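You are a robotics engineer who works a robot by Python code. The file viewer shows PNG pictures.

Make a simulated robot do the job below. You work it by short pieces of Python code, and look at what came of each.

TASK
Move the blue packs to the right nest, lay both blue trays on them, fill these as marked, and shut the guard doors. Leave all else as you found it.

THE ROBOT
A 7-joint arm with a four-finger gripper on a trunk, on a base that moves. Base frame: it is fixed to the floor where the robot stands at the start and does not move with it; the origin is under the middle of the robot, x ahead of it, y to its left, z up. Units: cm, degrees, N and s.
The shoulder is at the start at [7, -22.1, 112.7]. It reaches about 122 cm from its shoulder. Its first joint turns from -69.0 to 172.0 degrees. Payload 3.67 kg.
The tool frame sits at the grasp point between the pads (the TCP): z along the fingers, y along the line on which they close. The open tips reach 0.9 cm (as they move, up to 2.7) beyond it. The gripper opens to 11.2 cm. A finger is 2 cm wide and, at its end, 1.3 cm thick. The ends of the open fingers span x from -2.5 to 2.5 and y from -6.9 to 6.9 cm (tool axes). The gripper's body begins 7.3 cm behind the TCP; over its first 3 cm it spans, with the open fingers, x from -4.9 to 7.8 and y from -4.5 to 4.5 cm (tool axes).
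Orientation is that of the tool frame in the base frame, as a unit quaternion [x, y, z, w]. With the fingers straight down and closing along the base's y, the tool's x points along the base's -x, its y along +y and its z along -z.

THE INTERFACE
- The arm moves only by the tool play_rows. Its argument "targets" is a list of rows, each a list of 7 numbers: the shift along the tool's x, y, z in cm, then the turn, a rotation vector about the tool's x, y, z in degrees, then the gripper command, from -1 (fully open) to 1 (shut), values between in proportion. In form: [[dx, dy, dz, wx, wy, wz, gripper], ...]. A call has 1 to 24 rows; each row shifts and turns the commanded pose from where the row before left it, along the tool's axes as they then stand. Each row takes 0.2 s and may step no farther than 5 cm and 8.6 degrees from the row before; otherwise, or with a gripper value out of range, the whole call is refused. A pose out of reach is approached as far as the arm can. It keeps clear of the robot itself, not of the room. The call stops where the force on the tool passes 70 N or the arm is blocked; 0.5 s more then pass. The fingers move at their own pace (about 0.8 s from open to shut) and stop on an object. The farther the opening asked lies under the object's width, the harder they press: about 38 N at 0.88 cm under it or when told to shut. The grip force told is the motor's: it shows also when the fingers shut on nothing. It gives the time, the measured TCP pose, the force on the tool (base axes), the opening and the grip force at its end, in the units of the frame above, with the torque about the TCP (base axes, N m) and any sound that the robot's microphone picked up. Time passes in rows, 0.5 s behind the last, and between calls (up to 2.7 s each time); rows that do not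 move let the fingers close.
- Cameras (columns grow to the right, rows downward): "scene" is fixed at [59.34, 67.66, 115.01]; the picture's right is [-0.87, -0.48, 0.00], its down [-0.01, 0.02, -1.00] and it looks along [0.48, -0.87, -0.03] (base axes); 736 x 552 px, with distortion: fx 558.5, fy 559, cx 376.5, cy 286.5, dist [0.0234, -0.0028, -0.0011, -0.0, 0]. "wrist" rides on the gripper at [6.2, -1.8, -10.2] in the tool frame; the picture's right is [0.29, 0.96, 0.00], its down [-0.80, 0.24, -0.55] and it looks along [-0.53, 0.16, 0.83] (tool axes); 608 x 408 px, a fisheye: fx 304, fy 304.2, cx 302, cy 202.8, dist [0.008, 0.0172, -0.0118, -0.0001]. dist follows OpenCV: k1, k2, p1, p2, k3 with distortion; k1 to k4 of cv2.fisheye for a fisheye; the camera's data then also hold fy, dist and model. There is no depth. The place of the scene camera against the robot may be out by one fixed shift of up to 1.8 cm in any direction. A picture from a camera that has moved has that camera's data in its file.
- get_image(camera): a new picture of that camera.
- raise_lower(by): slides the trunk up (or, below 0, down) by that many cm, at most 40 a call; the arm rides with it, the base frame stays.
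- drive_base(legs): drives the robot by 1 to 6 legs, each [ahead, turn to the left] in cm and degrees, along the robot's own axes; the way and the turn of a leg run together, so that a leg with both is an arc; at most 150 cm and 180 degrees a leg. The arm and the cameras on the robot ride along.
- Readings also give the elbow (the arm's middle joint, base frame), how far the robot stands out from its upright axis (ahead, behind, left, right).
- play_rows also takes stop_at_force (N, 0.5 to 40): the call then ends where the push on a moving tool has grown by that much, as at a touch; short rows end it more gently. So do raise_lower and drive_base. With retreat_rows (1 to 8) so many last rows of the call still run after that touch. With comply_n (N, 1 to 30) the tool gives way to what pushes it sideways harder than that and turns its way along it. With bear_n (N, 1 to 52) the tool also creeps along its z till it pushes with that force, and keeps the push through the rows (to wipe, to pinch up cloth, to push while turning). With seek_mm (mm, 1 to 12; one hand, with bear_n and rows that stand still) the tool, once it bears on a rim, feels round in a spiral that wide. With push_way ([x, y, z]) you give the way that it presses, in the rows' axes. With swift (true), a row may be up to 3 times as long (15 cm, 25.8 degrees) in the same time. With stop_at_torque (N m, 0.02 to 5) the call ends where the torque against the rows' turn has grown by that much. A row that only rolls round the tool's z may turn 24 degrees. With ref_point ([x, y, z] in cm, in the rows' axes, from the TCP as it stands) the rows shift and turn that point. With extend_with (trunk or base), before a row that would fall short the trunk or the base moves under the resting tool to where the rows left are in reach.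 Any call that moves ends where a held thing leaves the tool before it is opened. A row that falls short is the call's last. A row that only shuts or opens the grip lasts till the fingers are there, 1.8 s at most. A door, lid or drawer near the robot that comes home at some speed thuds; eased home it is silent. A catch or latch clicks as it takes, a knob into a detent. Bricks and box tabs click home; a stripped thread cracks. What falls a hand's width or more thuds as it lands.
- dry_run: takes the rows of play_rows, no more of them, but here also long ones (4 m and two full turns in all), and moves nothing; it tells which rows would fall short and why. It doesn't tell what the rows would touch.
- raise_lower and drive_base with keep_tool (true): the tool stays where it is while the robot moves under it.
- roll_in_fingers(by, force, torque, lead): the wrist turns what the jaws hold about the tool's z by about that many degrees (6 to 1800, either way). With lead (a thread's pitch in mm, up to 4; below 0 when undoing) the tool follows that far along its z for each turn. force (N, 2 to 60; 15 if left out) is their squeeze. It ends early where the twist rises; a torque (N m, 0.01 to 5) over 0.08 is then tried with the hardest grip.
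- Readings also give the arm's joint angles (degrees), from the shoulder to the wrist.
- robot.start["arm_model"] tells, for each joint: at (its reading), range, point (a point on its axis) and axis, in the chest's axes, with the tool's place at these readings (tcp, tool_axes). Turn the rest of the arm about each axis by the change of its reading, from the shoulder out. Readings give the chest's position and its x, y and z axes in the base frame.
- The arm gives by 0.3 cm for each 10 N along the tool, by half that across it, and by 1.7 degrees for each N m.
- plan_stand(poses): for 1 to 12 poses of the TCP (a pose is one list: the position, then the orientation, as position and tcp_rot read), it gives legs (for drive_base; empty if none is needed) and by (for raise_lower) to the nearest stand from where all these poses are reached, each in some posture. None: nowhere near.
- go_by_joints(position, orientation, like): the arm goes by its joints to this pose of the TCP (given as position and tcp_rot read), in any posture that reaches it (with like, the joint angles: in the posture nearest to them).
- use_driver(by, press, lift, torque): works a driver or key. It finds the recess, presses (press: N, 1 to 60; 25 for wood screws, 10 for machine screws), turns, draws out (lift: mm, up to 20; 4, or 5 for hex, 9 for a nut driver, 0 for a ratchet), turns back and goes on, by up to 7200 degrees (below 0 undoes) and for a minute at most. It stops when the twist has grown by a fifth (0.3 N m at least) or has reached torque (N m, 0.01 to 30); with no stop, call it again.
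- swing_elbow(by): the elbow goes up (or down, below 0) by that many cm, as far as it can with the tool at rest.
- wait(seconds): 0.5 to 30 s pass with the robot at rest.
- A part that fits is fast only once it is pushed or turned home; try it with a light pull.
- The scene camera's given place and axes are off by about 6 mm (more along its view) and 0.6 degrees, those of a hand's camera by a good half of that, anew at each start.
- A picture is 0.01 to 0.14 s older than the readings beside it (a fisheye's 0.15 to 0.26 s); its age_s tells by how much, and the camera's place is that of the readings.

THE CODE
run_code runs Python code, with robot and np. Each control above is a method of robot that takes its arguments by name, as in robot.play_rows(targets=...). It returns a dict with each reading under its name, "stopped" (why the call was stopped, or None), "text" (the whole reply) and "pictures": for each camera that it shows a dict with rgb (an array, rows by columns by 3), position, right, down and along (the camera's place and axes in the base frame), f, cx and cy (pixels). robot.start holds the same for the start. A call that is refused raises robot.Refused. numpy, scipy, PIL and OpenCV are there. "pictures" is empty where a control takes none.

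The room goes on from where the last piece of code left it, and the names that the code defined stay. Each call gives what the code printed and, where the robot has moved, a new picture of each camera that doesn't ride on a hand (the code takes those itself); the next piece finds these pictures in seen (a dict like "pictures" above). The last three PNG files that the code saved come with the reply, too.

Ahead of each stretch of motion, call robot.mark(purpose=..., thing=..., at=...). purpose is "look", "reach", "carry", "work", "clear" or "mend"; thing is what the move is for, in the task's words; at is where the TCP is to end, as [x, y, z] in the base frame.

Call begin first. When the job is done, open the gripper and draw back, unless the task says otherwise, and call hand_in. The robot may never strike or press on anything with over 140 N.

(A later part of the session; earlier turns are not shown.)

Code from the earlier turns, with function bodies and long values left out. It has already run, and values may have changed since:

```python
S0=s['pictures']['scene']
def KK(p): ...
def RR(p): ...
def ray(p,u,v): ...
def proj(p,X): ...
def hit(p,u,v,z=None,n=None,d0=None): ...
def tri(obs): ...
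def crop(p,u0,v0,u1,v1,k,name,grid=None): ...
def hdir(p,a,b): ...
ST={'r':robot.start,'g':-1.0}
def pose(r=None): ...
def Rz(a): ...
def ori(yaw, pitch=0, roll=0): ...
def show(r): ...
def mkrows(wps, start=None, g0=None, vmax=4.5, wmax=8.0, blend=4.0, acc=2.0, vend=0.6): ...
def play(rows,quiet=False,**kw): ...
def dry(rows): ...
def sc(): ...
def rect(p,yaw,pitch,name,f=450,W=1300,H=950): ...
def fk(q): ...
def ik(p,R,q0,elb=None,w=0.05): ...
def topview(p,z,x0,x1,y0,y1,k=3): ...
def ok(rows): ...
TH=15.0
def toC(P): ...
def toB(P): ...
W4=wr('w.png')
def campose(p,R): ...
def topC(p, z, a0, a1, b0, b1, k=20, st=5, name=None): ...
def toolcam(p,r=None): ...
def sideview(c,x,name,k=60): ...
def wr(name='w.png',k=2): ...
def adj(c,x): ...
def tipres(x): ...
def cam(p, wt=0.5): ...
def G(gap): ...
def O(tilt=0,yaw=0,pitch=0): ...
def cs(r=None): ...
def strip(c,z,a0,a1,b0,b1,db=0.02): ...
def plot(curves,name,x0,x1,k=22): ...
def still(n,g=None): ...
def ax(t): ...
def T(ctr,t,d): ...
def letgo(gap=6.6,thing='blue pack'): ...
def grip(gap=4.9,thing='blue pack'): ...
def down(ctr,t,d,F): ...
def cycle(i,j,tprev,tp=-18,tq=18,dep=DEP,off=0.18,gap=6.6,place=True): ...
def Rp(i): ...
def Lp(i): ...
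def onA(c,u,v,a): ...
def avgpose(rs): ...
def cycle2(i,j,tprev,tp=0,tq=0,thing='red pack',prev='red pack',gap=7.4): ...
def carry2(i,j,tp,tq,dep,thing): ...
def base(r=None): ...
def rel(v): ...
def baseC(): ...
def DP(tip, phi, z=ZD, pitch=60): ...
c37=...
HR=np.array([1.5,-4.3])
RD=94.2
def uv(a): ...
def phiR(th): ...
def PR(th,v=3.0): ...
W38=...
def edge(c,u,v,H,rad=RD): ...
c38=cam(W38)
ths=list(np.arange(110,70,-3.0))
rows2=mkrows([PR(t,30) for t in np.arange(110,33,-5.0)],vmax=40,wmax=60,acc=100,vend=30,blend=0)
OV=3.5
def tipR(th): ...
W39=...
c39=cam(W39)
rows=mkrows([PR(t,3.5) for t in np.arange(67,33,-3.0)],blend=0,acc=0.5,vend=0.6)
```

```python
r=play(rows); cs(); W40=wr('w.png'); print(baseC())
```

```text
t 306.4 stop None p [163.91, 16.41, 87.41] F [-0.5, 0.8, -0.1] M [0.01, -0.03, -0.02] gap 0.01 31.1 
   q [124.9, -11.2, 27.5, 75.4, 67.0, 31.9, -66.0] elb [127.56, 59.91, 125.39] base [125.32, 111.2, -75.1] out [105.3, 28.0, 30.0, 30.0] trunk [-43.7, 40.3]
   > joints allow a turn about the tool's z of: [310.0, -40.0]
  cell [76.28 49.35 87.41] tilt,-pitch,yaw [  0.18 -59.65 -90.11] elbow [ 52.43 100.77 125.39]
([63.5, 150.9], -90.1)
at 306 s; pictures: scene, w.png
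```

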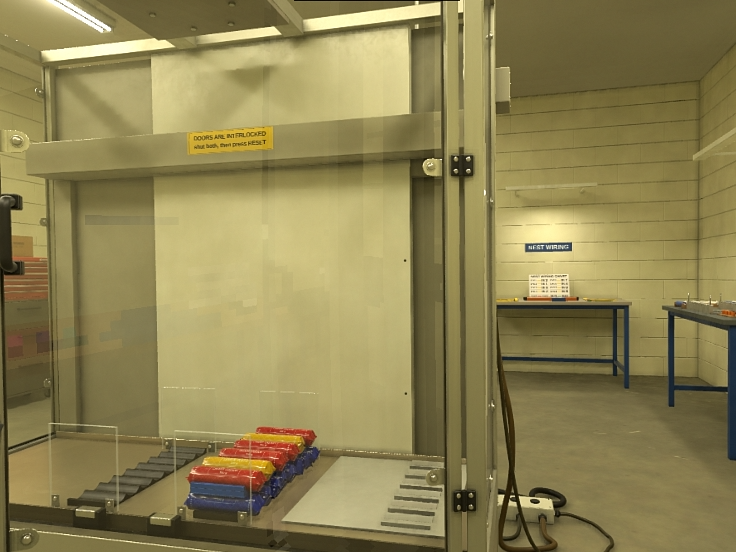

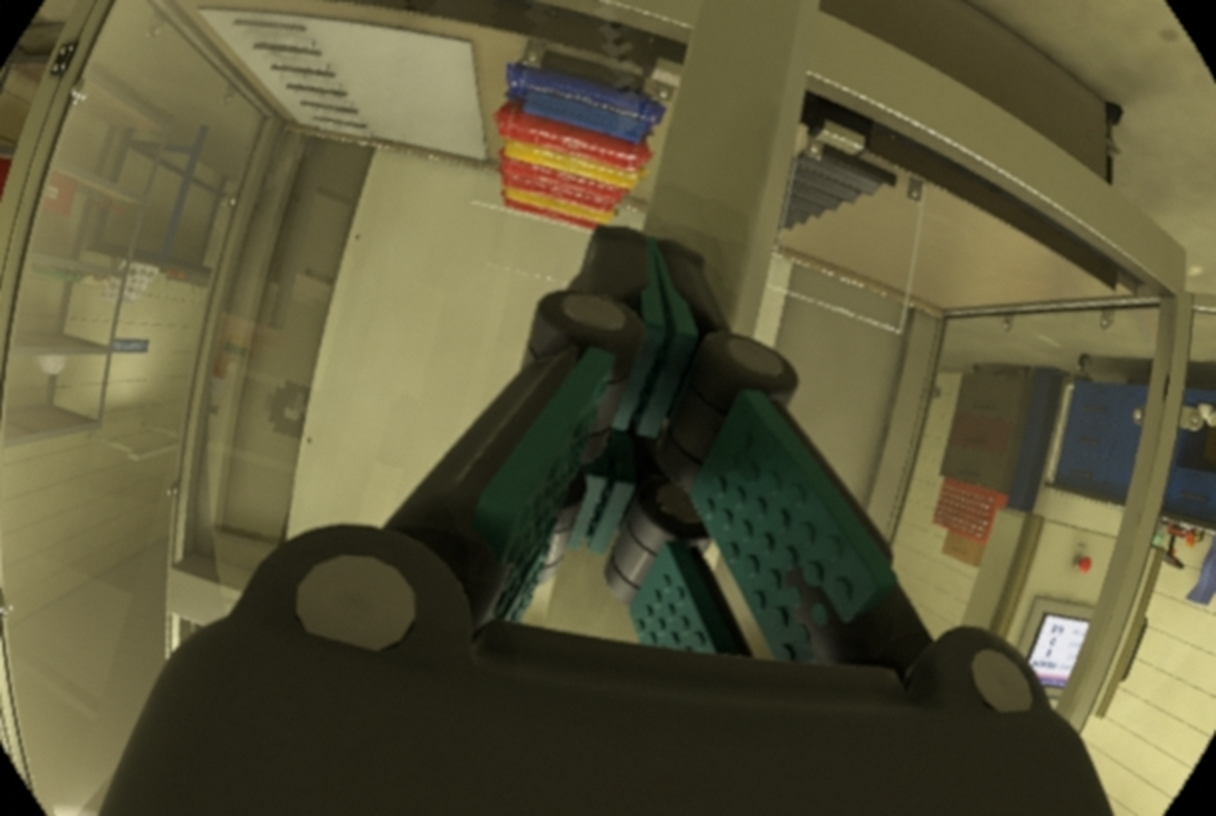

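```python
r=robot.drive_base(legs=[[41,11]],keep_tool=True); ST['r']=r; show(r); cs(); print(baseC())
def phiR(th): return float(np.interp(th,[0,34,60,115],[-70,-90,-103,-105]))
rows=mkrows([PR(t,3.0) for t in list(np.arange(31,3,-3.0))+[2.5]],blend=0,acc=0.4,vend=0.5); d=dry(rows)
d=dry(mkrows([PR(t,30) for t in (25,15,5,-2.5)],vmax=40,wmax=60,acc=100,vend=30,blend=0))
W41=wr('w.png')
```

```text
t 314.9 stop None p [164.17, 16.83, 87.44] F [-0.5, 0.4, 0.0] M [0.02, 0.01, 0.02] gap 0.01 31.0 
   q [149.0, -1.7, 36.4, 137.9, 53.9, 62.3, -25.7] elb [138.54, 32.58, 141.95] base [139.63, 73.11, -63.9] out [65.4, 28.0, 30.0, 30.0] trunk [-43.7, 40.3]
  cell [76.64 49.69 87.44] tilt,-pitch,yaw [ -0.17 -59.97 -89.41] elbow [ 55.96  71.53 141.95]
([67.5, 110.4], -78.9)
21 every row is in reach
3 every row is in reach
at 315 s; pictures: scene, w.png
```

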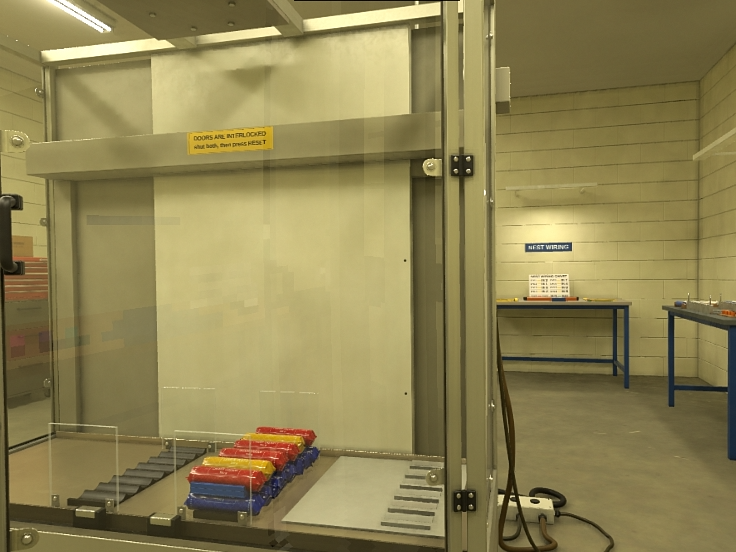

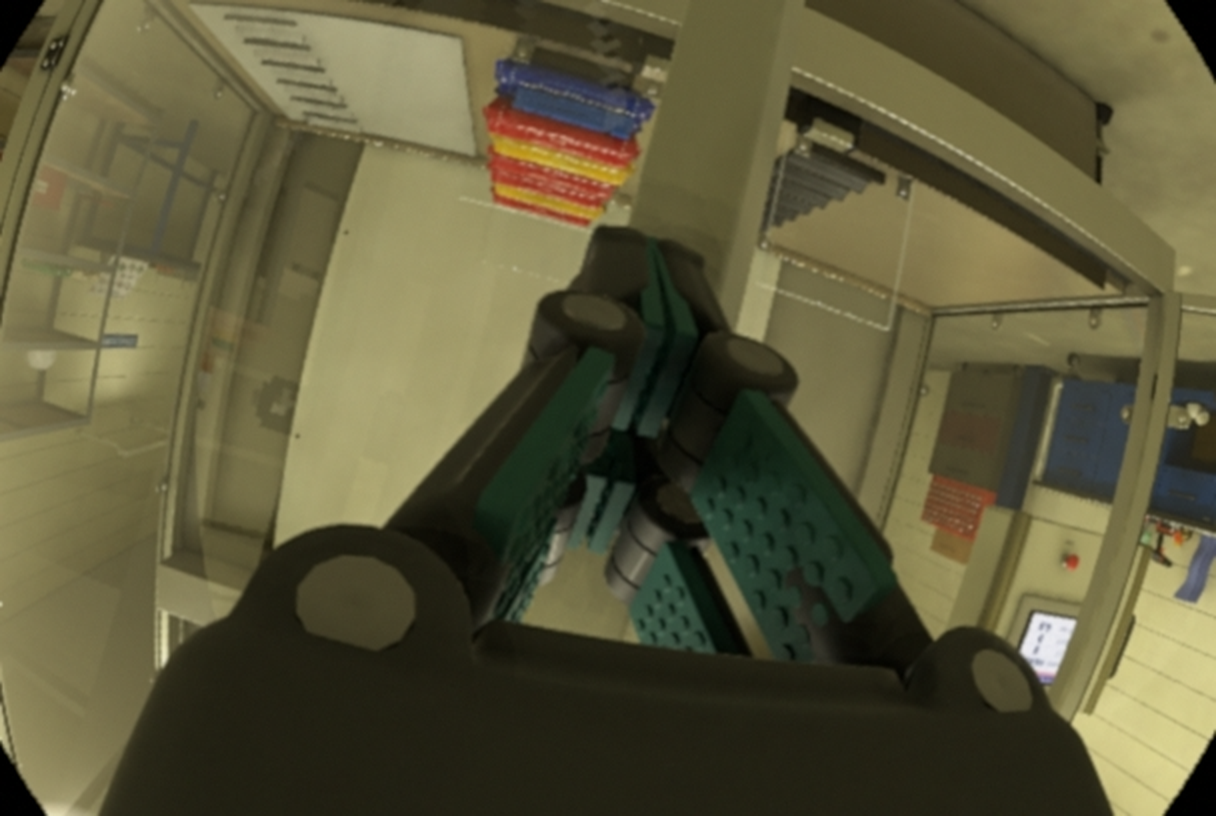

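```python
OV=2.8
robot.mark(purpose='work',thing='right guard door',at=PR(-1)[0].tolist())
rows=mkrows([PR(t,3.0) for t in list(np.arange(31,3,-3.0))+[2.5]],blend=0,acc=0.4,vend=0.5)
r=play(rows); cs()
if not r['stopped']:
    r=play(mkrows([PR(0,0.5),PR(-3,0.4)],blend=0,vend=0.4),stop_at_force=12); cs()
W42=wr('w.png')
```

```text
t 319.8 stop None p [191.26, -25.08, 87.42] F [-0.5, 0.6, 0.1] M [-0.02, -0.01, 0.0] gap 0.01 31.0 
   q [120.9, -9.3, 14.5, 64.8, 66.4, 11.7, -68.8] elb [150.73, 20.27, 122.45] base [139.63, 73.12, -64.0] out [114.8, 28.0, 30.0, 30.0] trunk [-43.7, 40.3]
   > joints allow a turn about the tool's z of: [320.0, -200.0]
   > heard: click
  cell [91.96  2.19 87.42] tilt,-pitch,yaw [ -0.1  -59.97 -71.45] elbow [ 64.55  56.49 122.45]
t 322.6 stop stopped in row 11: the force on the tool changed by as much as was asked; the commanded pose now lies on the row's line, as far along as the tool got p [192.39, -28.75, 87.15] F [-0.7, 3.9, -0.2] M [-0.05, -0.02, 0.03] gap 0.01 31.2 
   q [116.0, -8.4, 14.6, 55.4, 87.4, 9.0, -93.2] elb [150.75, 17.74, 118.02] base [139.63, 73.11, -63.9] out [118.8, 28.0, 30.0, 30.0] trunk [-43.7, 40.3]
   > joints allow a turn about the tool's z of: [330.0, -70.0]
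   > stopped in row 11: the force on the tool changed by as much as was asked; the commanded pose now lies on the row's line, as far along as the tool got
  cell [92.1  -1.64 87.15] tilt,-pitch,yaw [  0.19 -60.19 -70.2 ] elbow [ 63.91  54.04 118.02]
at 323 s; pictures: scene, w.png
```

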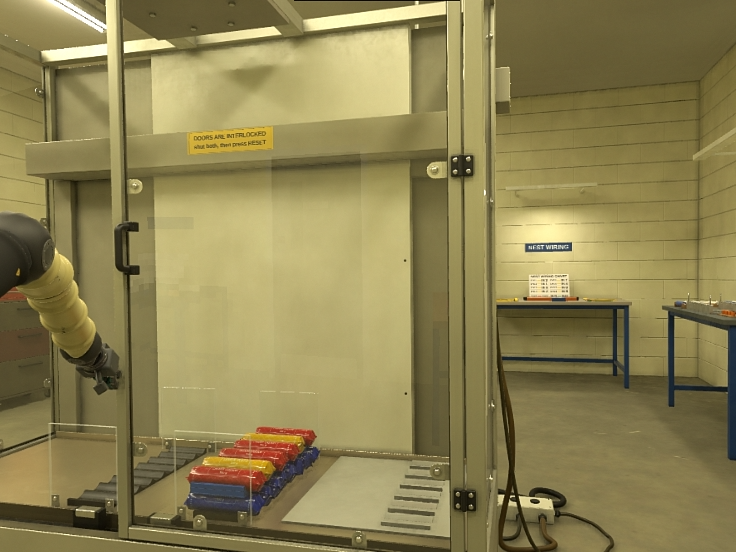

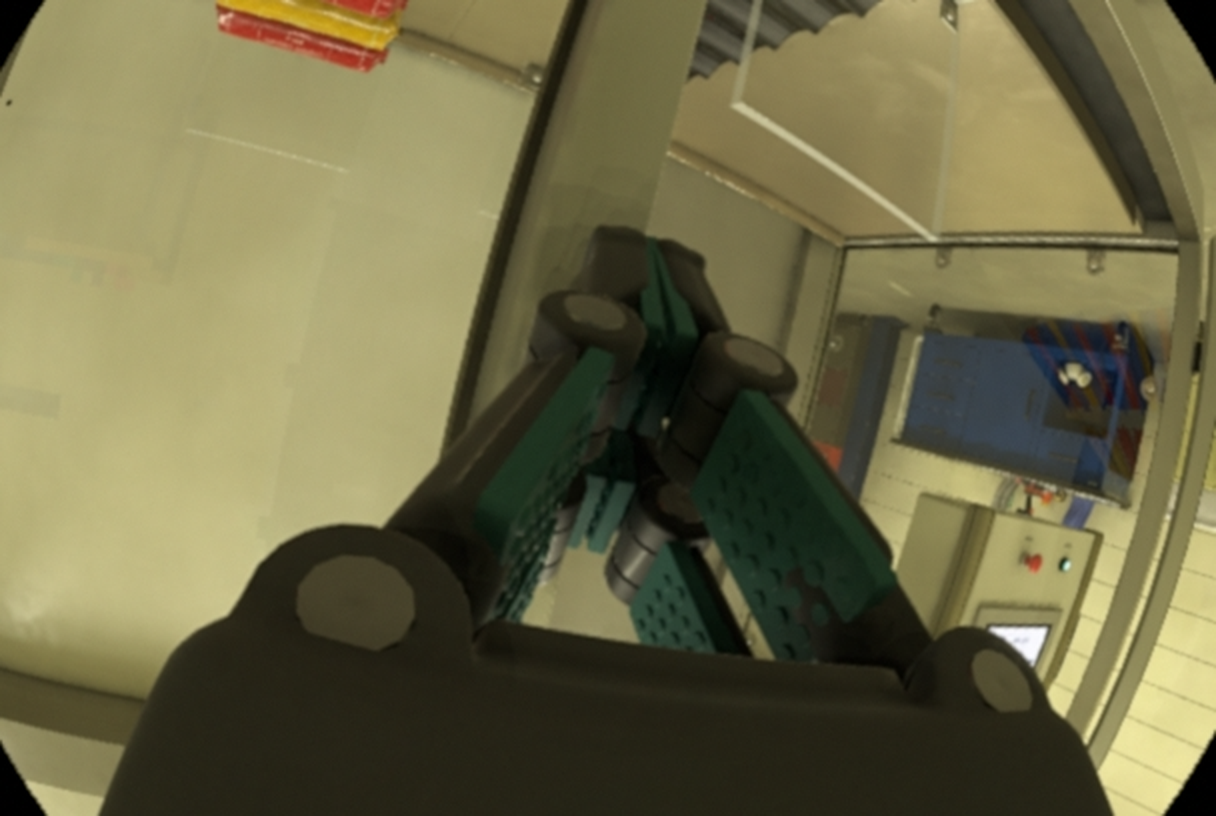

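```python
o,h=base(); tp=rel([76,-24,88]); P=toC(pose()[0])
rows=mkrows([(toB(P+[-1.5,6,0]),None,None,3.0),(tp,ori(h-12,60),None)],blend=3)
if ok(rows):
    robot.mark(purpose='clear',thing='right guard door',at=tp.tolist())
    r=play(rows); cs(); W43=wr('w.png')
    robot.mark(purpose='reach',thing='left guard door',at=toB([196,92,88]).tolist())
    r=robot.drive_base(legs=[[0,123.3],[113.7,-30],[0,-64.4]]); ST['r']=r; show(r); cs(); print(baseC())
    W44=wr('w2.png'); rect(W44,-35,-5,'a.png',f=380)
```

```text
t 325.7 stop None p [151.64, -5.72, 88.13] F [0.2, 0.4, 0.0] M [0.01, -0.01, 0.03] gap 0.01 31.1 
   q [144.3, 26.2, 20.9, 127.4, 35.5, 53.1, -47.0] elb [115.72, 20.32, 135.4] base [139.63, 73.12, -64.0] out [80.3, 28.0, 30.0, 52.8] trunk [-43.7, 40.3]
   > joints allow a turn about the tool's z of: [300.0, -120.0]
  cell [58.7  31.15 88.13] tilt,-pitch,yaw [  0.01 -59.63 -90.96] elbow [ 30.75  65.6  135.4 ]
t 339.8 stop None p [268.82, 92.69, 88.0] F [-0.5, -1.5, -0.8] M [-0.02, 0.02, 0.01] gap 0.01 31.2 
   q [144.3, 26.0, 20.8, 127.3, 35.6, 53.1, -46.9] elb [224.57, 97.52, 135.16] base [217.46, 154.27, -33.0] out [80.3, 28.0, 30.0, 52.6] trunk [-43.7, 40.3]
  cell [197.36  95.88  88.  ] tilt,-pitch,yaw [ -0.14 -59.66 -59.95] elbow [155.87 111.99 135.16]
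([163.7, 168.7], -48.0)
at 340 s; pictures: scene, w.png, w2.png, a.png
```

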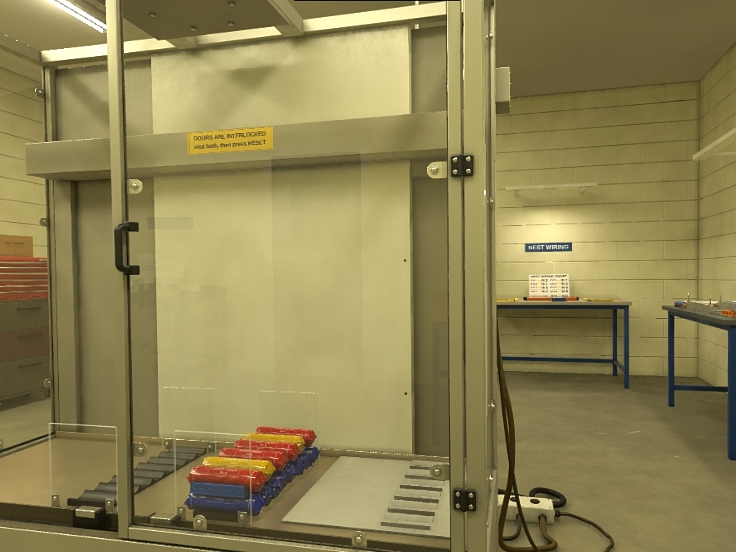

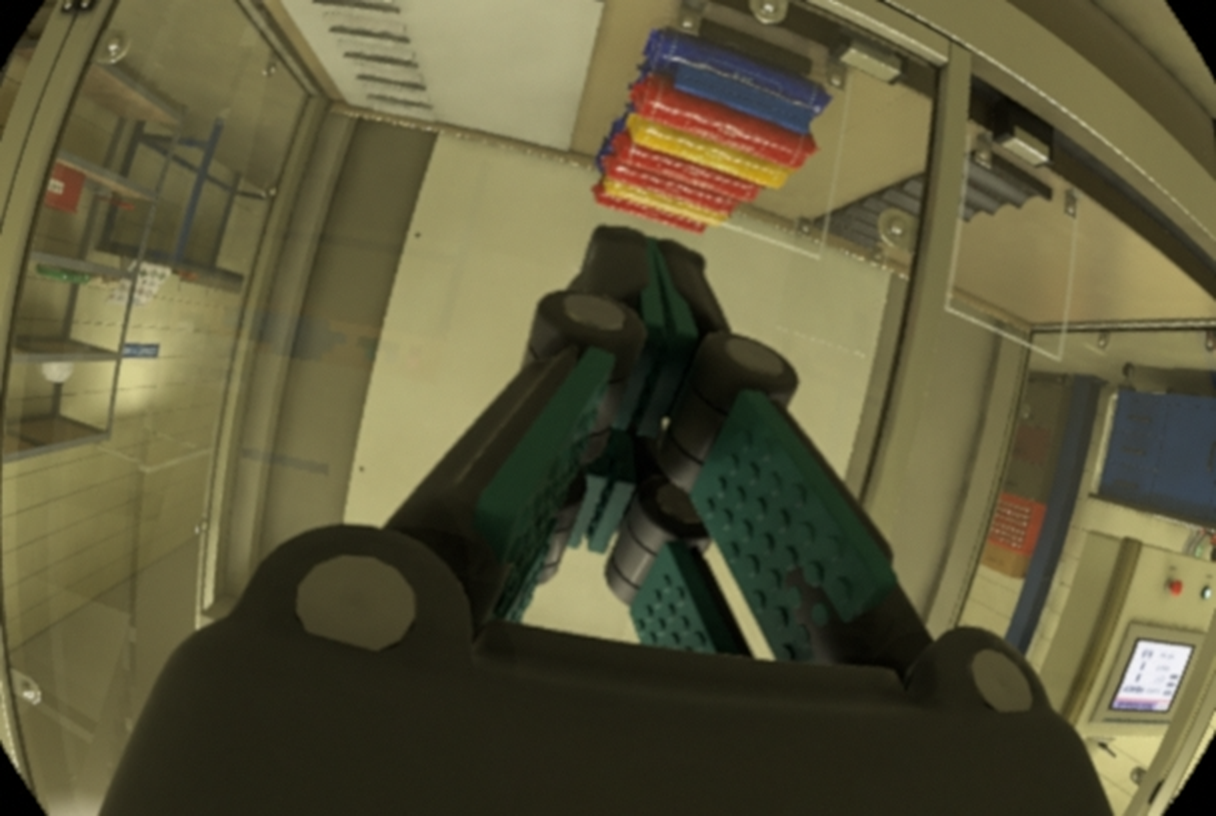

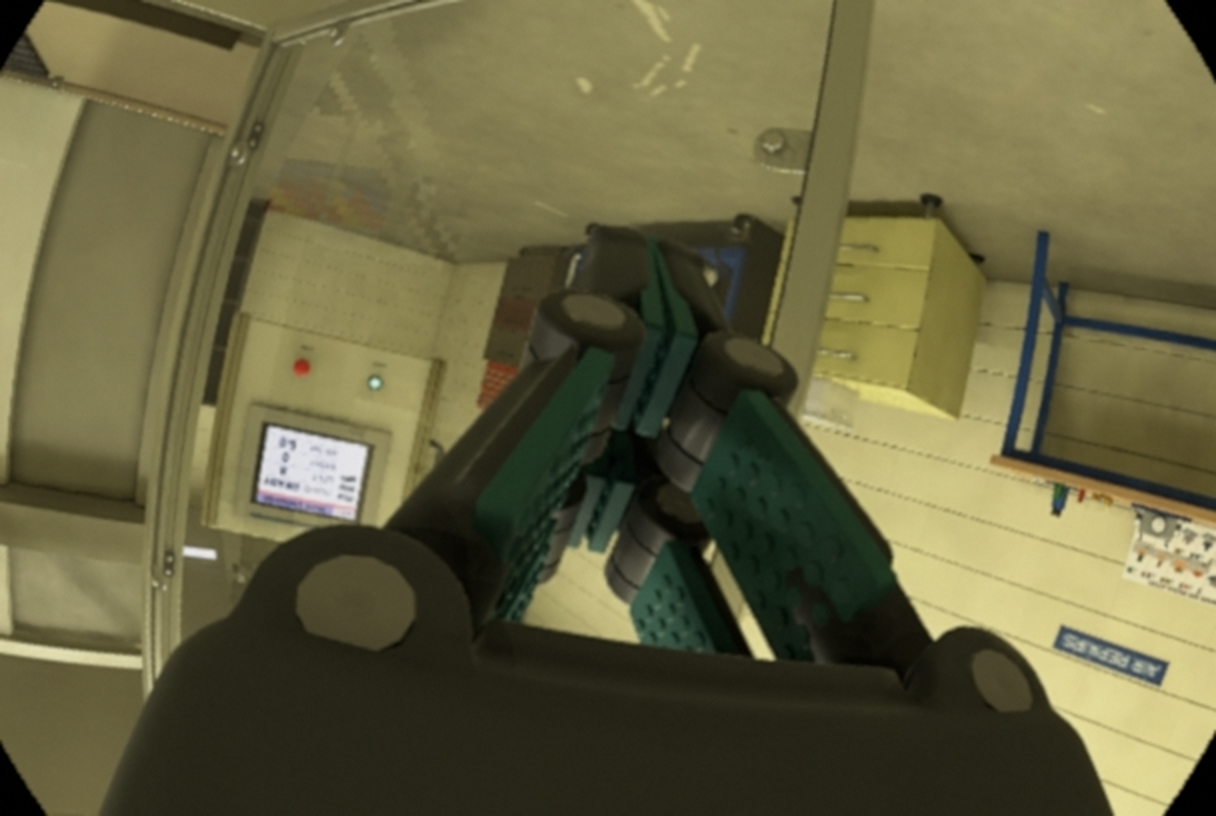

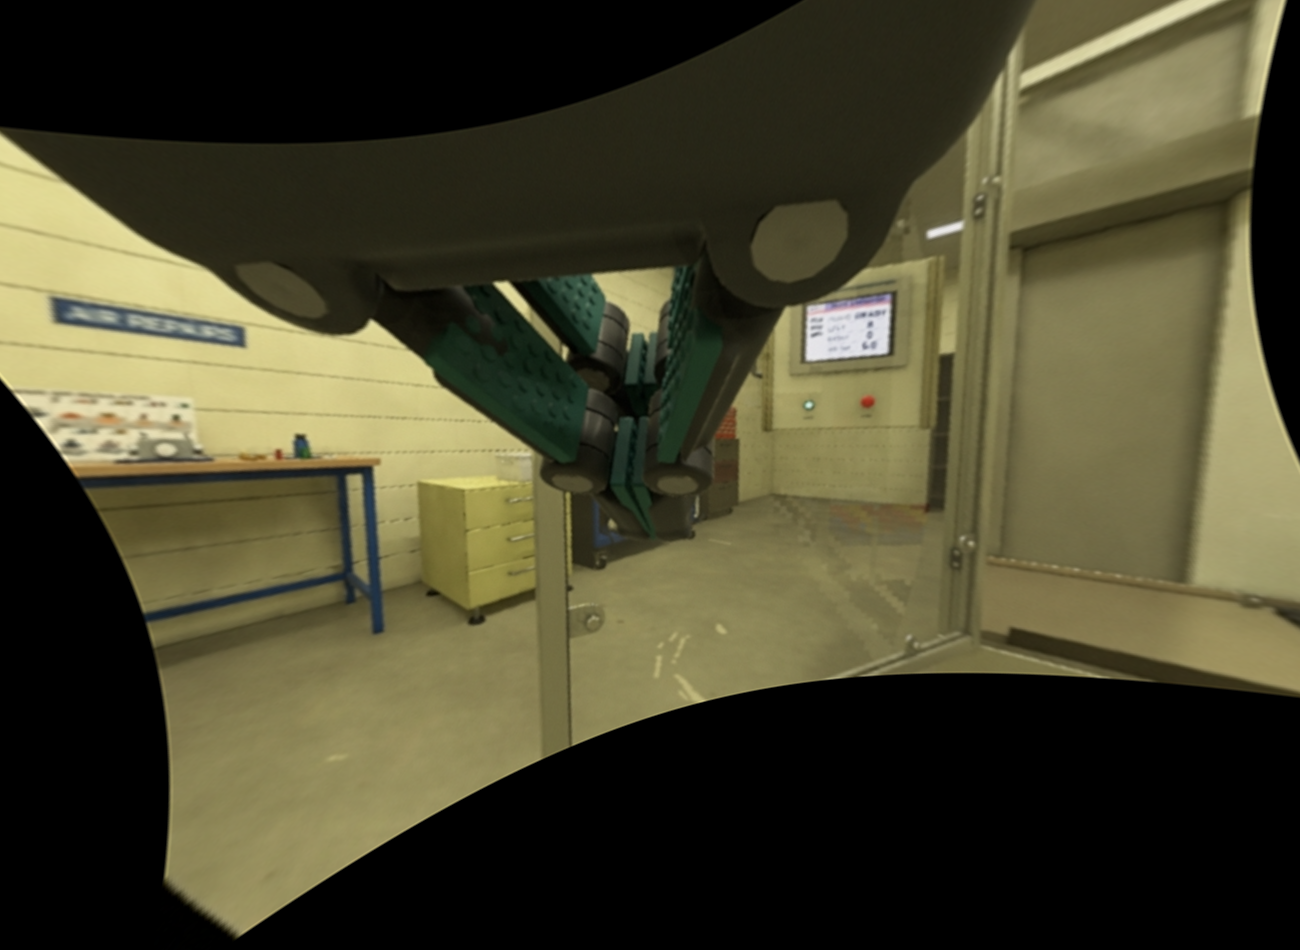

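```python
c44=cam(W44); c4=cam(W4); c42=cam(W42); c43=cam(W43); c40=cam(W40)
def tri2(obs):
    A=np.zeros((2,2)); b=np.zeros(2)
    for c,u,v in obs:
        o=toC(c['position'])[:2]; d=Rz(-TH).apply(ray(c,u,v))[:2]; d/=np.linalg.norm(d); M=np.eye(2)-np.outer(d,d); A+=M; b+=M@o
    return np.linalg.solve(A,b)
print('clip',toC(hit(c44,386,72,z=67.4)),toC(tri([(c44,386,72),(c4,20.5,304)])[0]))
print('hinge',toC(hit(c44,128,67,z=62.3)),toC(tri([(c44,128,67),(c42,598.5,178)])[0]))
print('corner',toC(hit(c4,52,273,z=42.5)))
HL=np.array([187.7,-4.3])
for rad in (93,94.2): print(edge(c44,433,40,HL,rad) if False else '', toC(c44['position']), Rz(-TH).apply(ray(c44,433,40)),Rz(-TH).apply(ray(c44,411,40)))
print('right edge closed',tri2([(c43,485,40),(c42,346,40)]), 'right hinge',toC(tri([(c40,31,30),(S0,471,501)])[0]),toC(tri([(c40,31,30),(sc(),465,501)])[0]))
crop(W44,95,0,160,110,8,'a.png',10); crop(W42,548,100,608,260,6,'b.png',10)
```

```text
clip [222.28  76.67  67.4 ] [223.24  75.82  67.26]
hinge [190.75  -0.59  62.3 ] [190.76  -5.49  60.92]
corner [228.96  80.41  42.5 ]
 [189.7  105.12  88.  ] [ 0.71 -0.45 -0.54] [ 0.67 -0.51 -0.53]
 [189.7  105.12  88.  ] [ 0.71 -0.45 -0.54] [ 0.67 -0.51 -0.53]
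right edge closed [95.66 -8.21] right hinge [-1.58 -5.36 61.28] [-0.29 -4.21 61.68]
at 340 s; pictures: a.png, b.png
```

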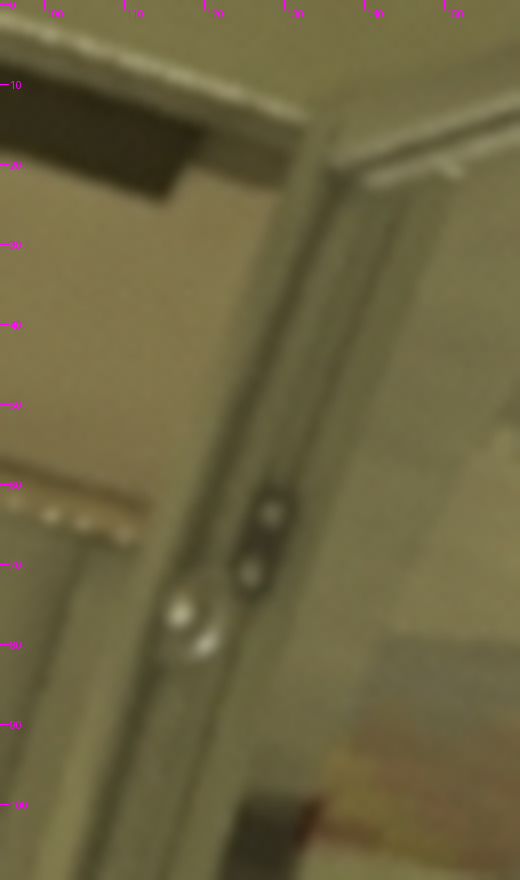

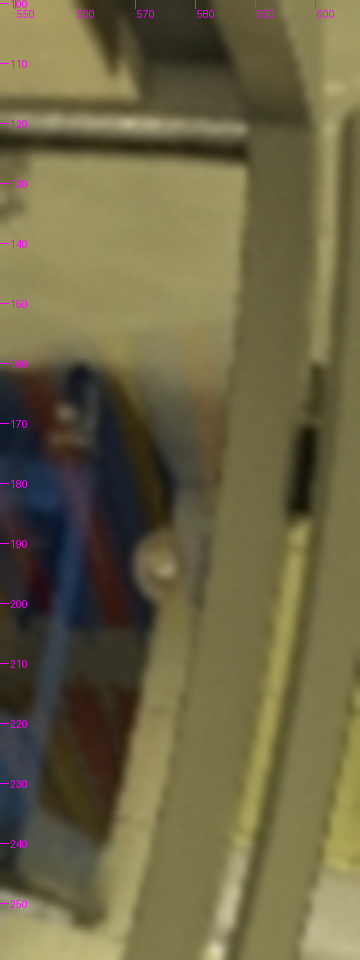

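```python
HL=np.array([190,-4.8]); OV=3.5
def phiR(th): return float(np.interp(th,[0,34,60,115],[-78,-90,-103,-105]))
def tipL(th):
    d=tipR(th)-HR; return HL+[-d[0],d[1]]
def PL(th,v=3.0): return (*DP(tipL(th),-180-phiR(th)),None,v)
rows=mkrows([(*DP([218,96],-72),None),(*DP([230,92],-75),None,3.0)],blend=4)
if ok(rows):
    robot.mark(purpose='reach',thing='left guard door',at=PL(115)[0].tolist())
    r=play(rows); cs(); W45=wr('w.png'); c45=cam(W45); print(toC(c45['position']))
    print(proj(c45,toB([[228.2,81.4,70],[225.2,82.6,70],[228.2,81.4,76],[225.2,82.6,76]])))
```

```text
t 342.4 stop None p [300.23, 99.47, 87.48] F [-0.1, -0.1, 0.0] M [-0.01, 0.04, 0.01] gap 0.01 31.5 
   q [123.7, -2.2, 33.5, 80.5, 71.9, 57.9, -62.4] elb [250.96, 110.7, 125.24] base [217.46, 154.27, -33.0] out [102.9, 28.0, 30.0, 30.0] trunk [-43.7, 40.3]
   > joints allow a turn about the tool's z of: [300.0, -110.0]
  cell [229.45  94.3   87.48] tilt,-pitch,yaw [  0.54 -59.96 -75.42] elbow [184.77 117.9  125.24]
[224.39 105.11  87.41]
[[284.88 -15.07]
 [257.38 -34.32]
 [266.04  39.27]
 [234.85  21.59]]
at 342 s; pictures: scene, w.png
```

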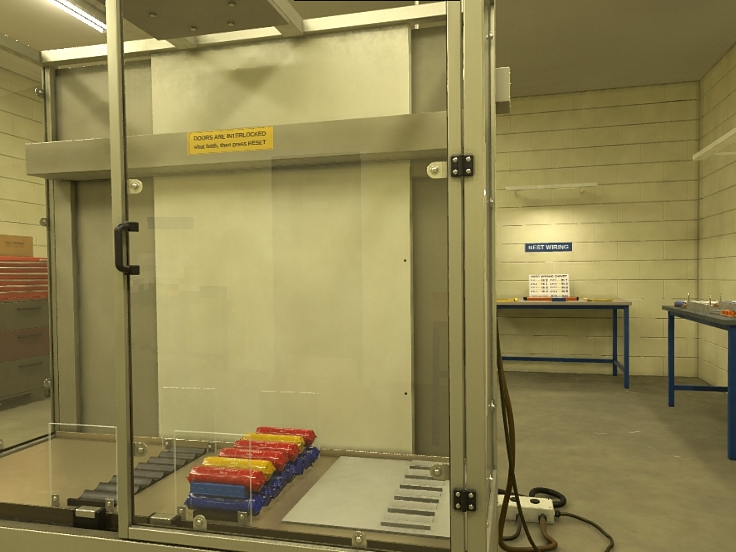

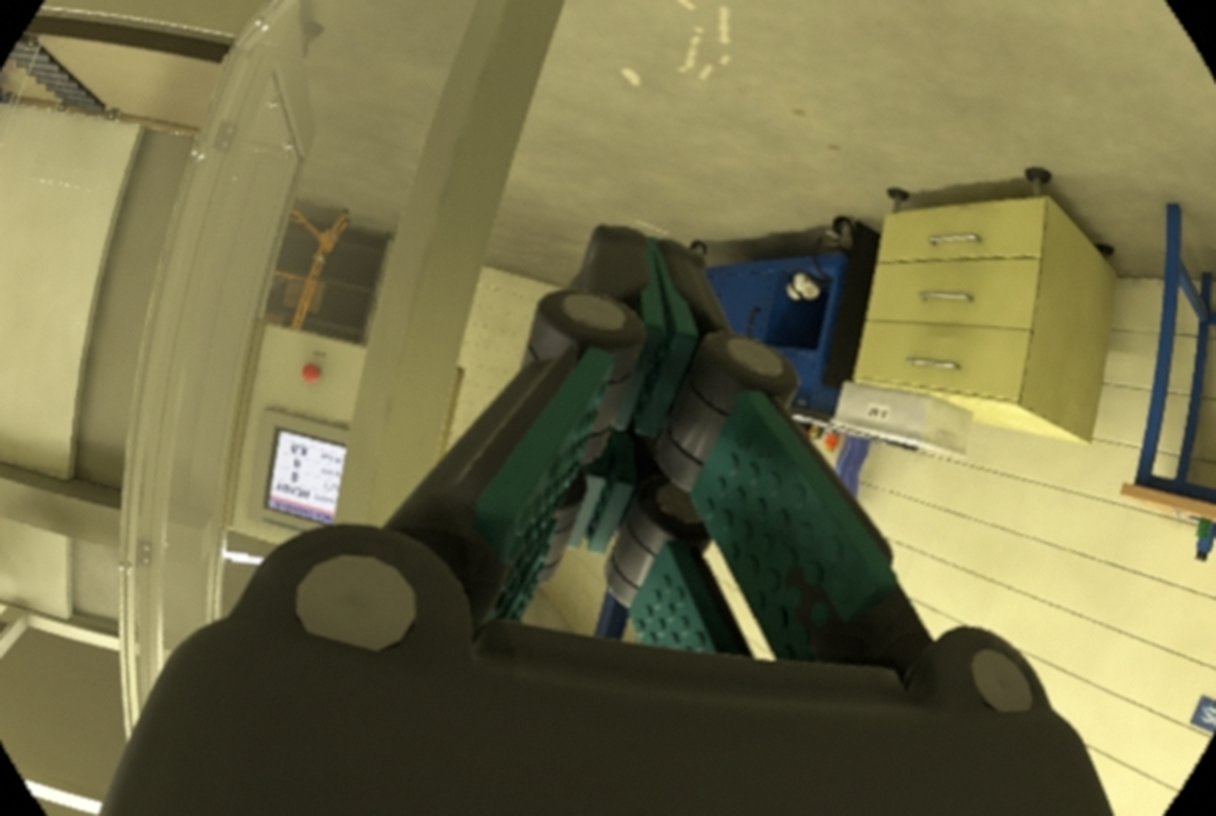

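```python
X,a=edge(c45,268.5,39,HL); print(X,180-a)
rows=mkrows([(*DP(tipL(115.8)-8*uv(-75),-75),None,2.5),PL(115.4,2.0)],blend=2)
if ok(rows):
    r=play(rows); cs()
    robot.mark(purpose='work',thing='left guard door',at=PL(34)[0].tolist())
    r=play(mkrows([PL(113.5,0.6),PL(112,0.6)],blend=0,vend=0.5),stop_at_force=20); cs()
    if not r['stopped']:
        rows=mkrows([PL(t,3.5) for t in np.arange(109,72,-3.0)],blend=0,acc=0.5,vend=0.6); print(len(rows))
        if ok(rows): r=play(rows); cs()
    W46=wr('w.png')
```

```text
[228.42  81.21] 114.07286958509319
t 344.5 stop None p [307.09, 86.0, 87.2] F [-0.5, 0.8, -1.3] M [0.03, -0.02, 0.02] gap 0.01 31.4 
   q [113.4, -0.1, 32.3, 57.5, 75.5, 50.3, -79.9] elb [253.2, 106.97, 116.4] base [217.49, 154.25, -33.0] out [115.9, 28.0, 30.0, 30.0] trunk [-43.7, 40.3]
   > joints allow a turn about the tool's z of: [300.0, -90.0]
  cell [232.59  79.51  87.2 ] tilt,-pitch,yaw [ -0.53 -59.85 -74.51] elbow [185.97 113.71 116.4 ]
t 347.2 stop None p [301.31, 86.86, 87.15] F [-0.3, 0.9, -0.6] M [-0.02, 0.04, 0.02] gap 0.01 31.3 
   q [119.5, 3.3, 30.4, 71.6, 70.2, 50.8, -69.9] elb [249.97, 105.24, 121.58] base [217.49, 154.25, -33.0] out [110.7, 28.0, 30.0, 32.0] trunk [-43.7, 40.3]
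   > joints allow a turn about the tool's z of: [300.0, -100.0]
  cell [227.23  81.84  87.15] tilt,-pitch,yaw [  0.27 -60.04 -75.15] elbow [182.4  112.88 121.58]
23
t 352.2 stop None p [240.26, 73.72, 87.53] F [0.3, 0.1, -0.9] M [-0.03, 0.02, 0.06] gap 0.01 31.2 
   q [169.4, 42.5, -18.3, 134.4, 19.5, 47.4, -45.8] elb [200.3, 95.93, 135.37] base [217.49, 154.25, -33.0] out [66.6, 28.0, 30.0, 67.6] trunk [-43.7, 40.3]
   > joints allow a turn about the tool's z of: [220.0, -190.0]
  cell [164.86  84.94  87.53] tilt,-pitch,yaw [  0.17 -60.3  -76.59] elbow [132.01 116.74 135.37]
at 352 s; pictures: scene, w.png
```

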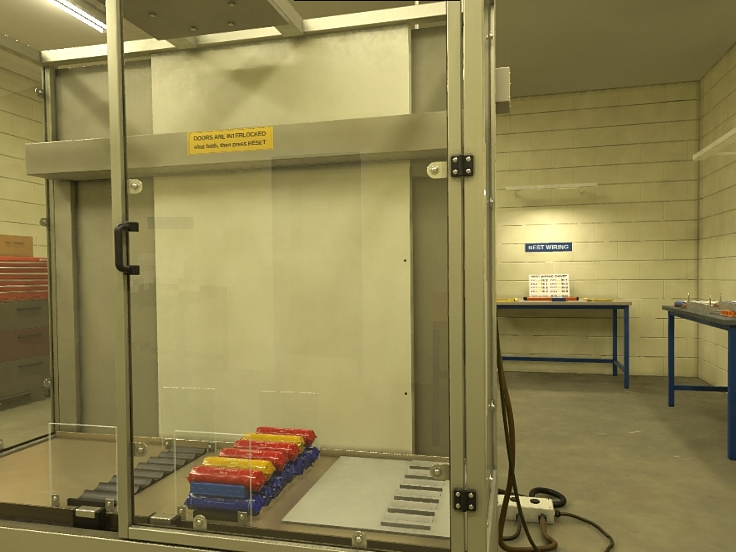

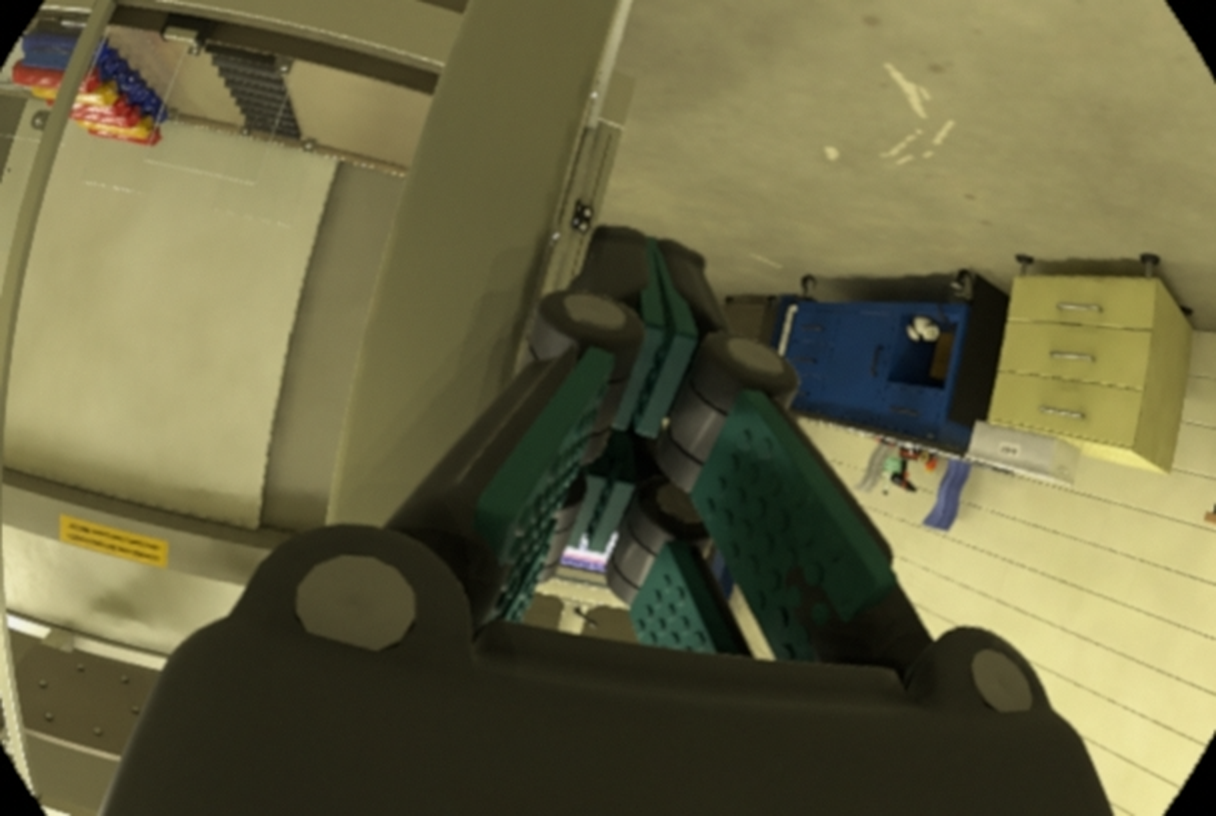

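```python
rows=mkrows([PL(t,3.5) for t in np.arange(70,33,-3.0)],blend=0,acc=0.5,vend=0.6); print(len(rows))
if ok(rows):
    r=play(rows); cs(); W47=wr('w.png'); print(baseC())
```

```text
23
t 358.1 stop None p [201.34, 26.18, 87.52] F [-0.4, 0.3, -0.1] M [0.01, -0.02, 0.02] gap 0.01 31.1 
   q [150.7, 48.6, -51.5, 70.6, -79.3, 19.0, 64.7] elb [203.83, 87.67, 125.61] base [217.48, 154.25, -33.0] out [59.7, 28.0, 30.1, 119.2] trunk [-43.7, 40.3]
   > joints allow a turn about the tool's z of: [100.0, -360.0]
  cell [114.96  49.1   87.52] tilt,-pitch,yaw [ -0.09 -59.6  -90.62] elbow [133.28 107.85 125.61]
([163.7, 168.6], -48.0)
at 358 s; pictures: scene, w.png
```

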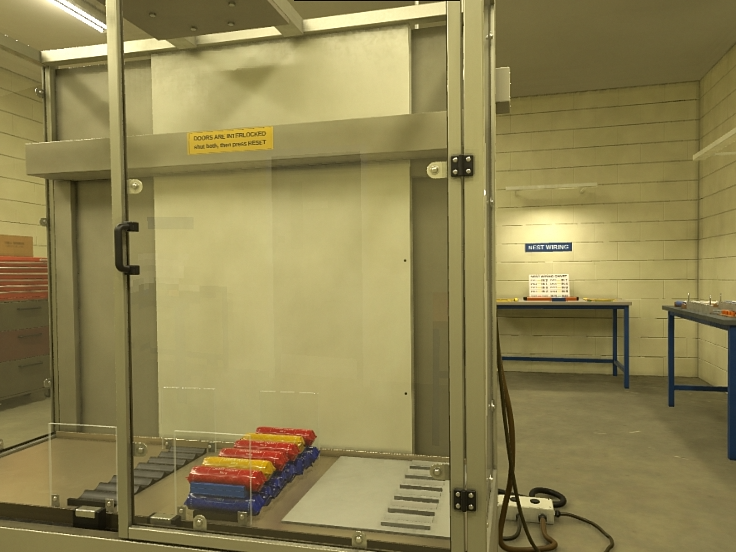

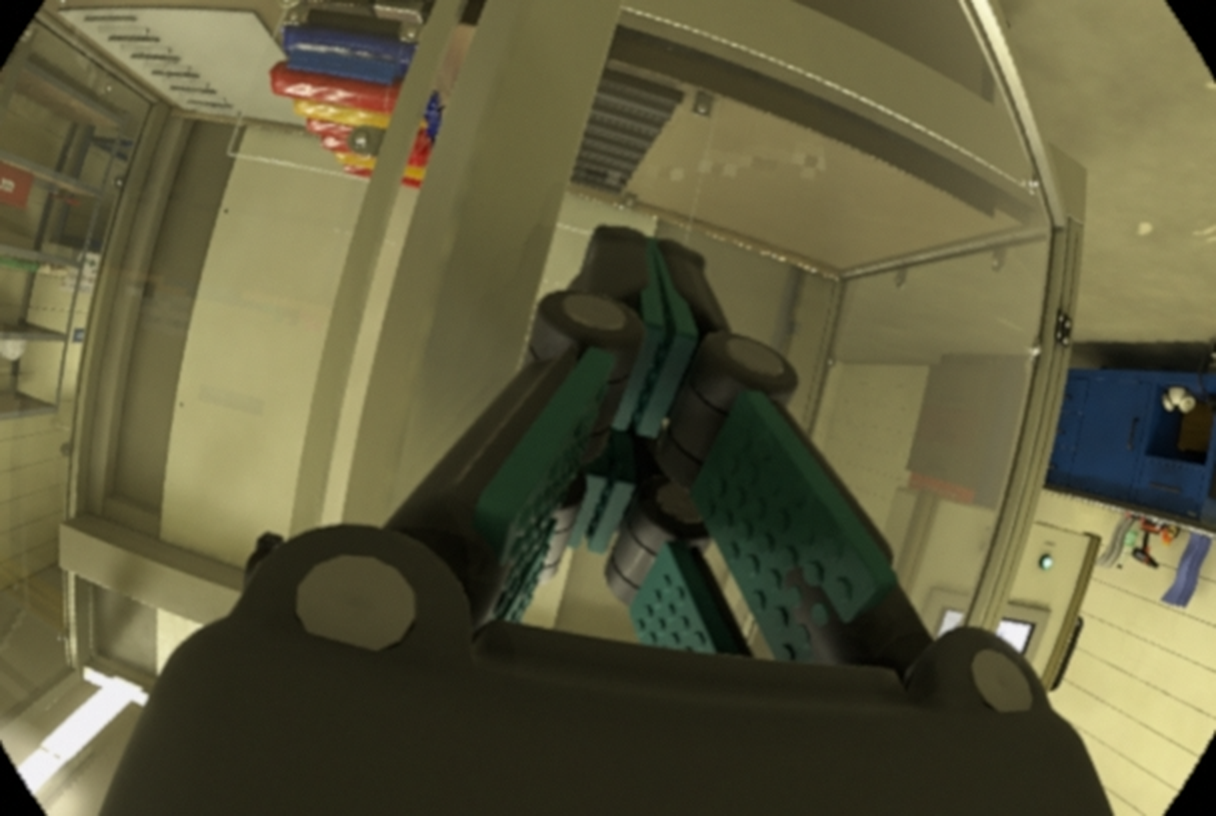

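```python
r=robot.drive_base(legs=[[83,-73]],keep_tool=True); ST['r']=r; show(r); cs(); print(baseC())
def phiR(th): return float(np.interp(th,[0,34,60,115],[-72,-90,-103,-105]))
rows=mkrows([PL(t,3.0) for t in list(np.arange(31,3.5,-3.0))+[2.8]],blend=0,acc=0.4,vend=0.5); d=dry(rows)
d=dry(mkrows([PL(t,30) for t in (25,15,5,-2.5)],vmax=40,wmax=60,acc=100,vend=30,blend=0))
W48=wr('w.png')
```

```text
t 374.6 stop None p [200.26, 28.89, 87.34] F [0.1, -0.2, -0.6] M [-0.02, -0.02, 0.0] gap 0.01 30.8 
   q [155.6, 12.8, -14.2, 137.3, -56.6, 46.1, 11.2] elb [201.48, 63.63, 143.2] base [243.6, 83.84, -106.3] out [68.3, 28.0, 30.0, 42.3] trunk [-43.6, 40.4]
   > cut short: leg 1
  cell [114.62  52.    87.34] tilt,-pitch,yaw [ -0.62 -60.18 -89.99] elbow [124.79  85.24 143.2 ]
([170.7, 93.9], -121.3)
22 every row is in reach
3 every row is in reach
at 375 s; pictures: scene, w.png
```

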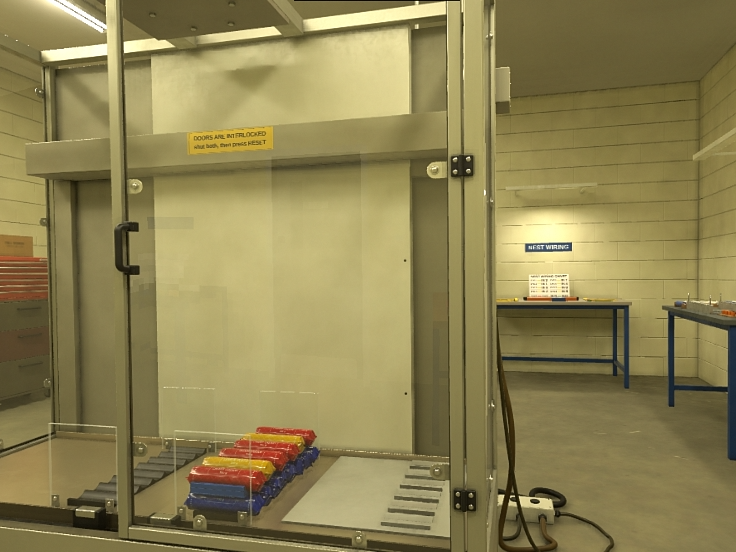

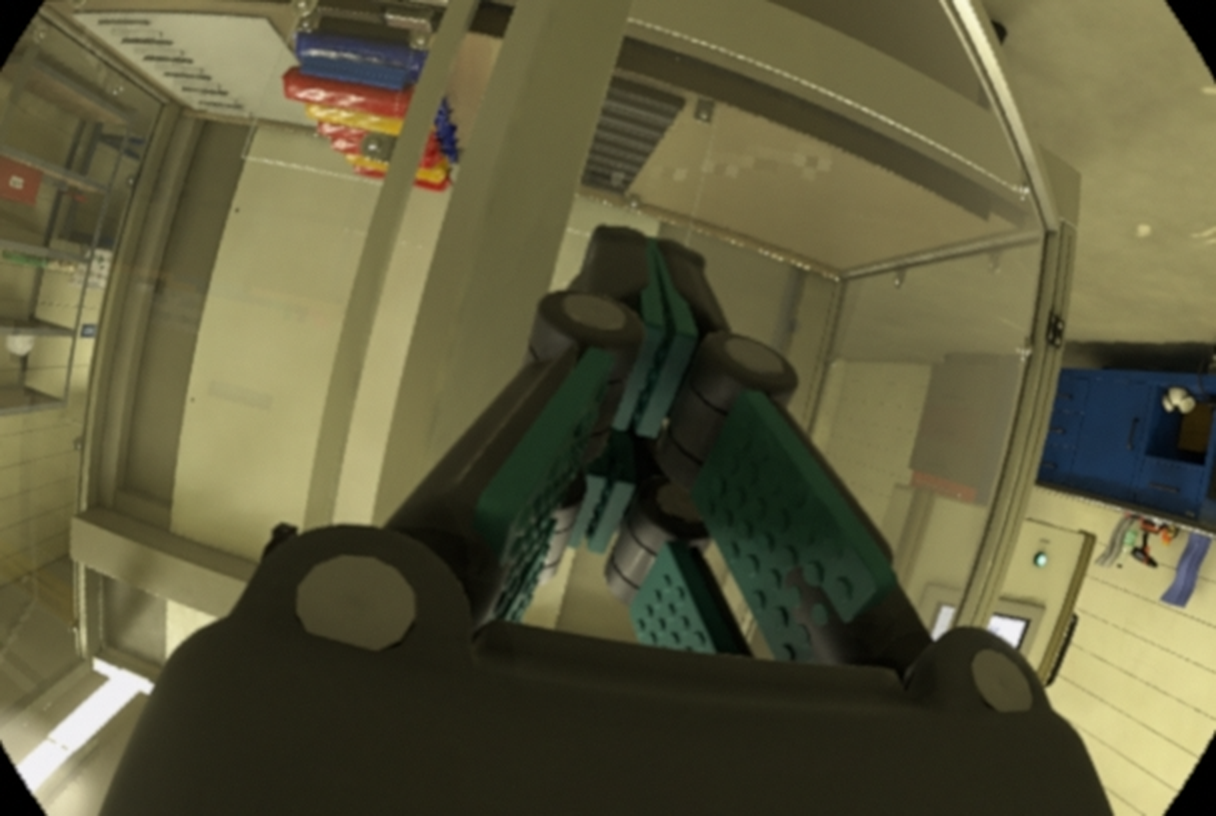

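```python
robot.mark(purpose='work',thing='left guard door',at=PL(-0.5)[0].tolist())
rows=mkrows([PL(33.5,1.0)]+[PL(t,3.0) for t in list(np.arange(31,3.5,-3.0))+[2.8]],blend=0,acc=0.4,vend=0.5); print(len(rows))
r=play(rows); cs()
if not r['stopped']:
    r=play(mkrows([PL(0,0.5),PL(-3,0.4)],blend=0,vend=0.4),stop_at_force=12); cs()
W49=wr('w.png')
```

```text
25
t 381.2 stop None p [198.93, -22.45, 87.34] F [2.3, -0.2, 1.0] M [-0.01, 0.04, 0.09] gap 0.01 30.9 
   q [118.6, 6.3, 16.8, 63.0, -56.1, 1.3, 34.4] elb [202.55, 39.41, 120.9] base [243.61, 83.85, -106.3] out [118.1, 28.0, 30.0, 34.6] trunk [-43.6, 40.4]
   > joints allow a turn about the tool's z of: [340.0, -260.0]
  cell [100.05   2.75  87.34] tilt,-pitch,yaw [  -0.57  -59.66 -105.79] elbow [119.56  61.56 120.9 ]
t 385.2 stop stopped in row 18: the force on the tool changed by as much as was asked; the commanded pose now lies on the row's line, as far along as the tool got p [200.65, -29.09, 87.28] F [-0.3, 4.1, 0.2] M [-0.05, 0.01, 0.03] gap 0.01 31.0 
   q [108.4, 6.6, 31.2, 46.0, -59.1, -9.9, 27.4] elb [202.13, 36.27, 112.27] base [243.6, 83.84, -106.3] out [123.9, 28.0, 30.0, 35.2] trunk [-43.6, 40.4]
   > joints allow a turn about the tool's z of: [230.0, -210.0]
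   > heard: click
   > stopped in row 18: the force on the tool changed by as much as was asked; the commanded pose now lies on the row's line, as far along as the tool got
  cell [99.99 -4.11 87.28] tilt,-pitch,yaw [   0.46  -60.49 -108.36] elbow [118.34  58.64 112.27]
at 385 s; pictures: scene, w.png
```

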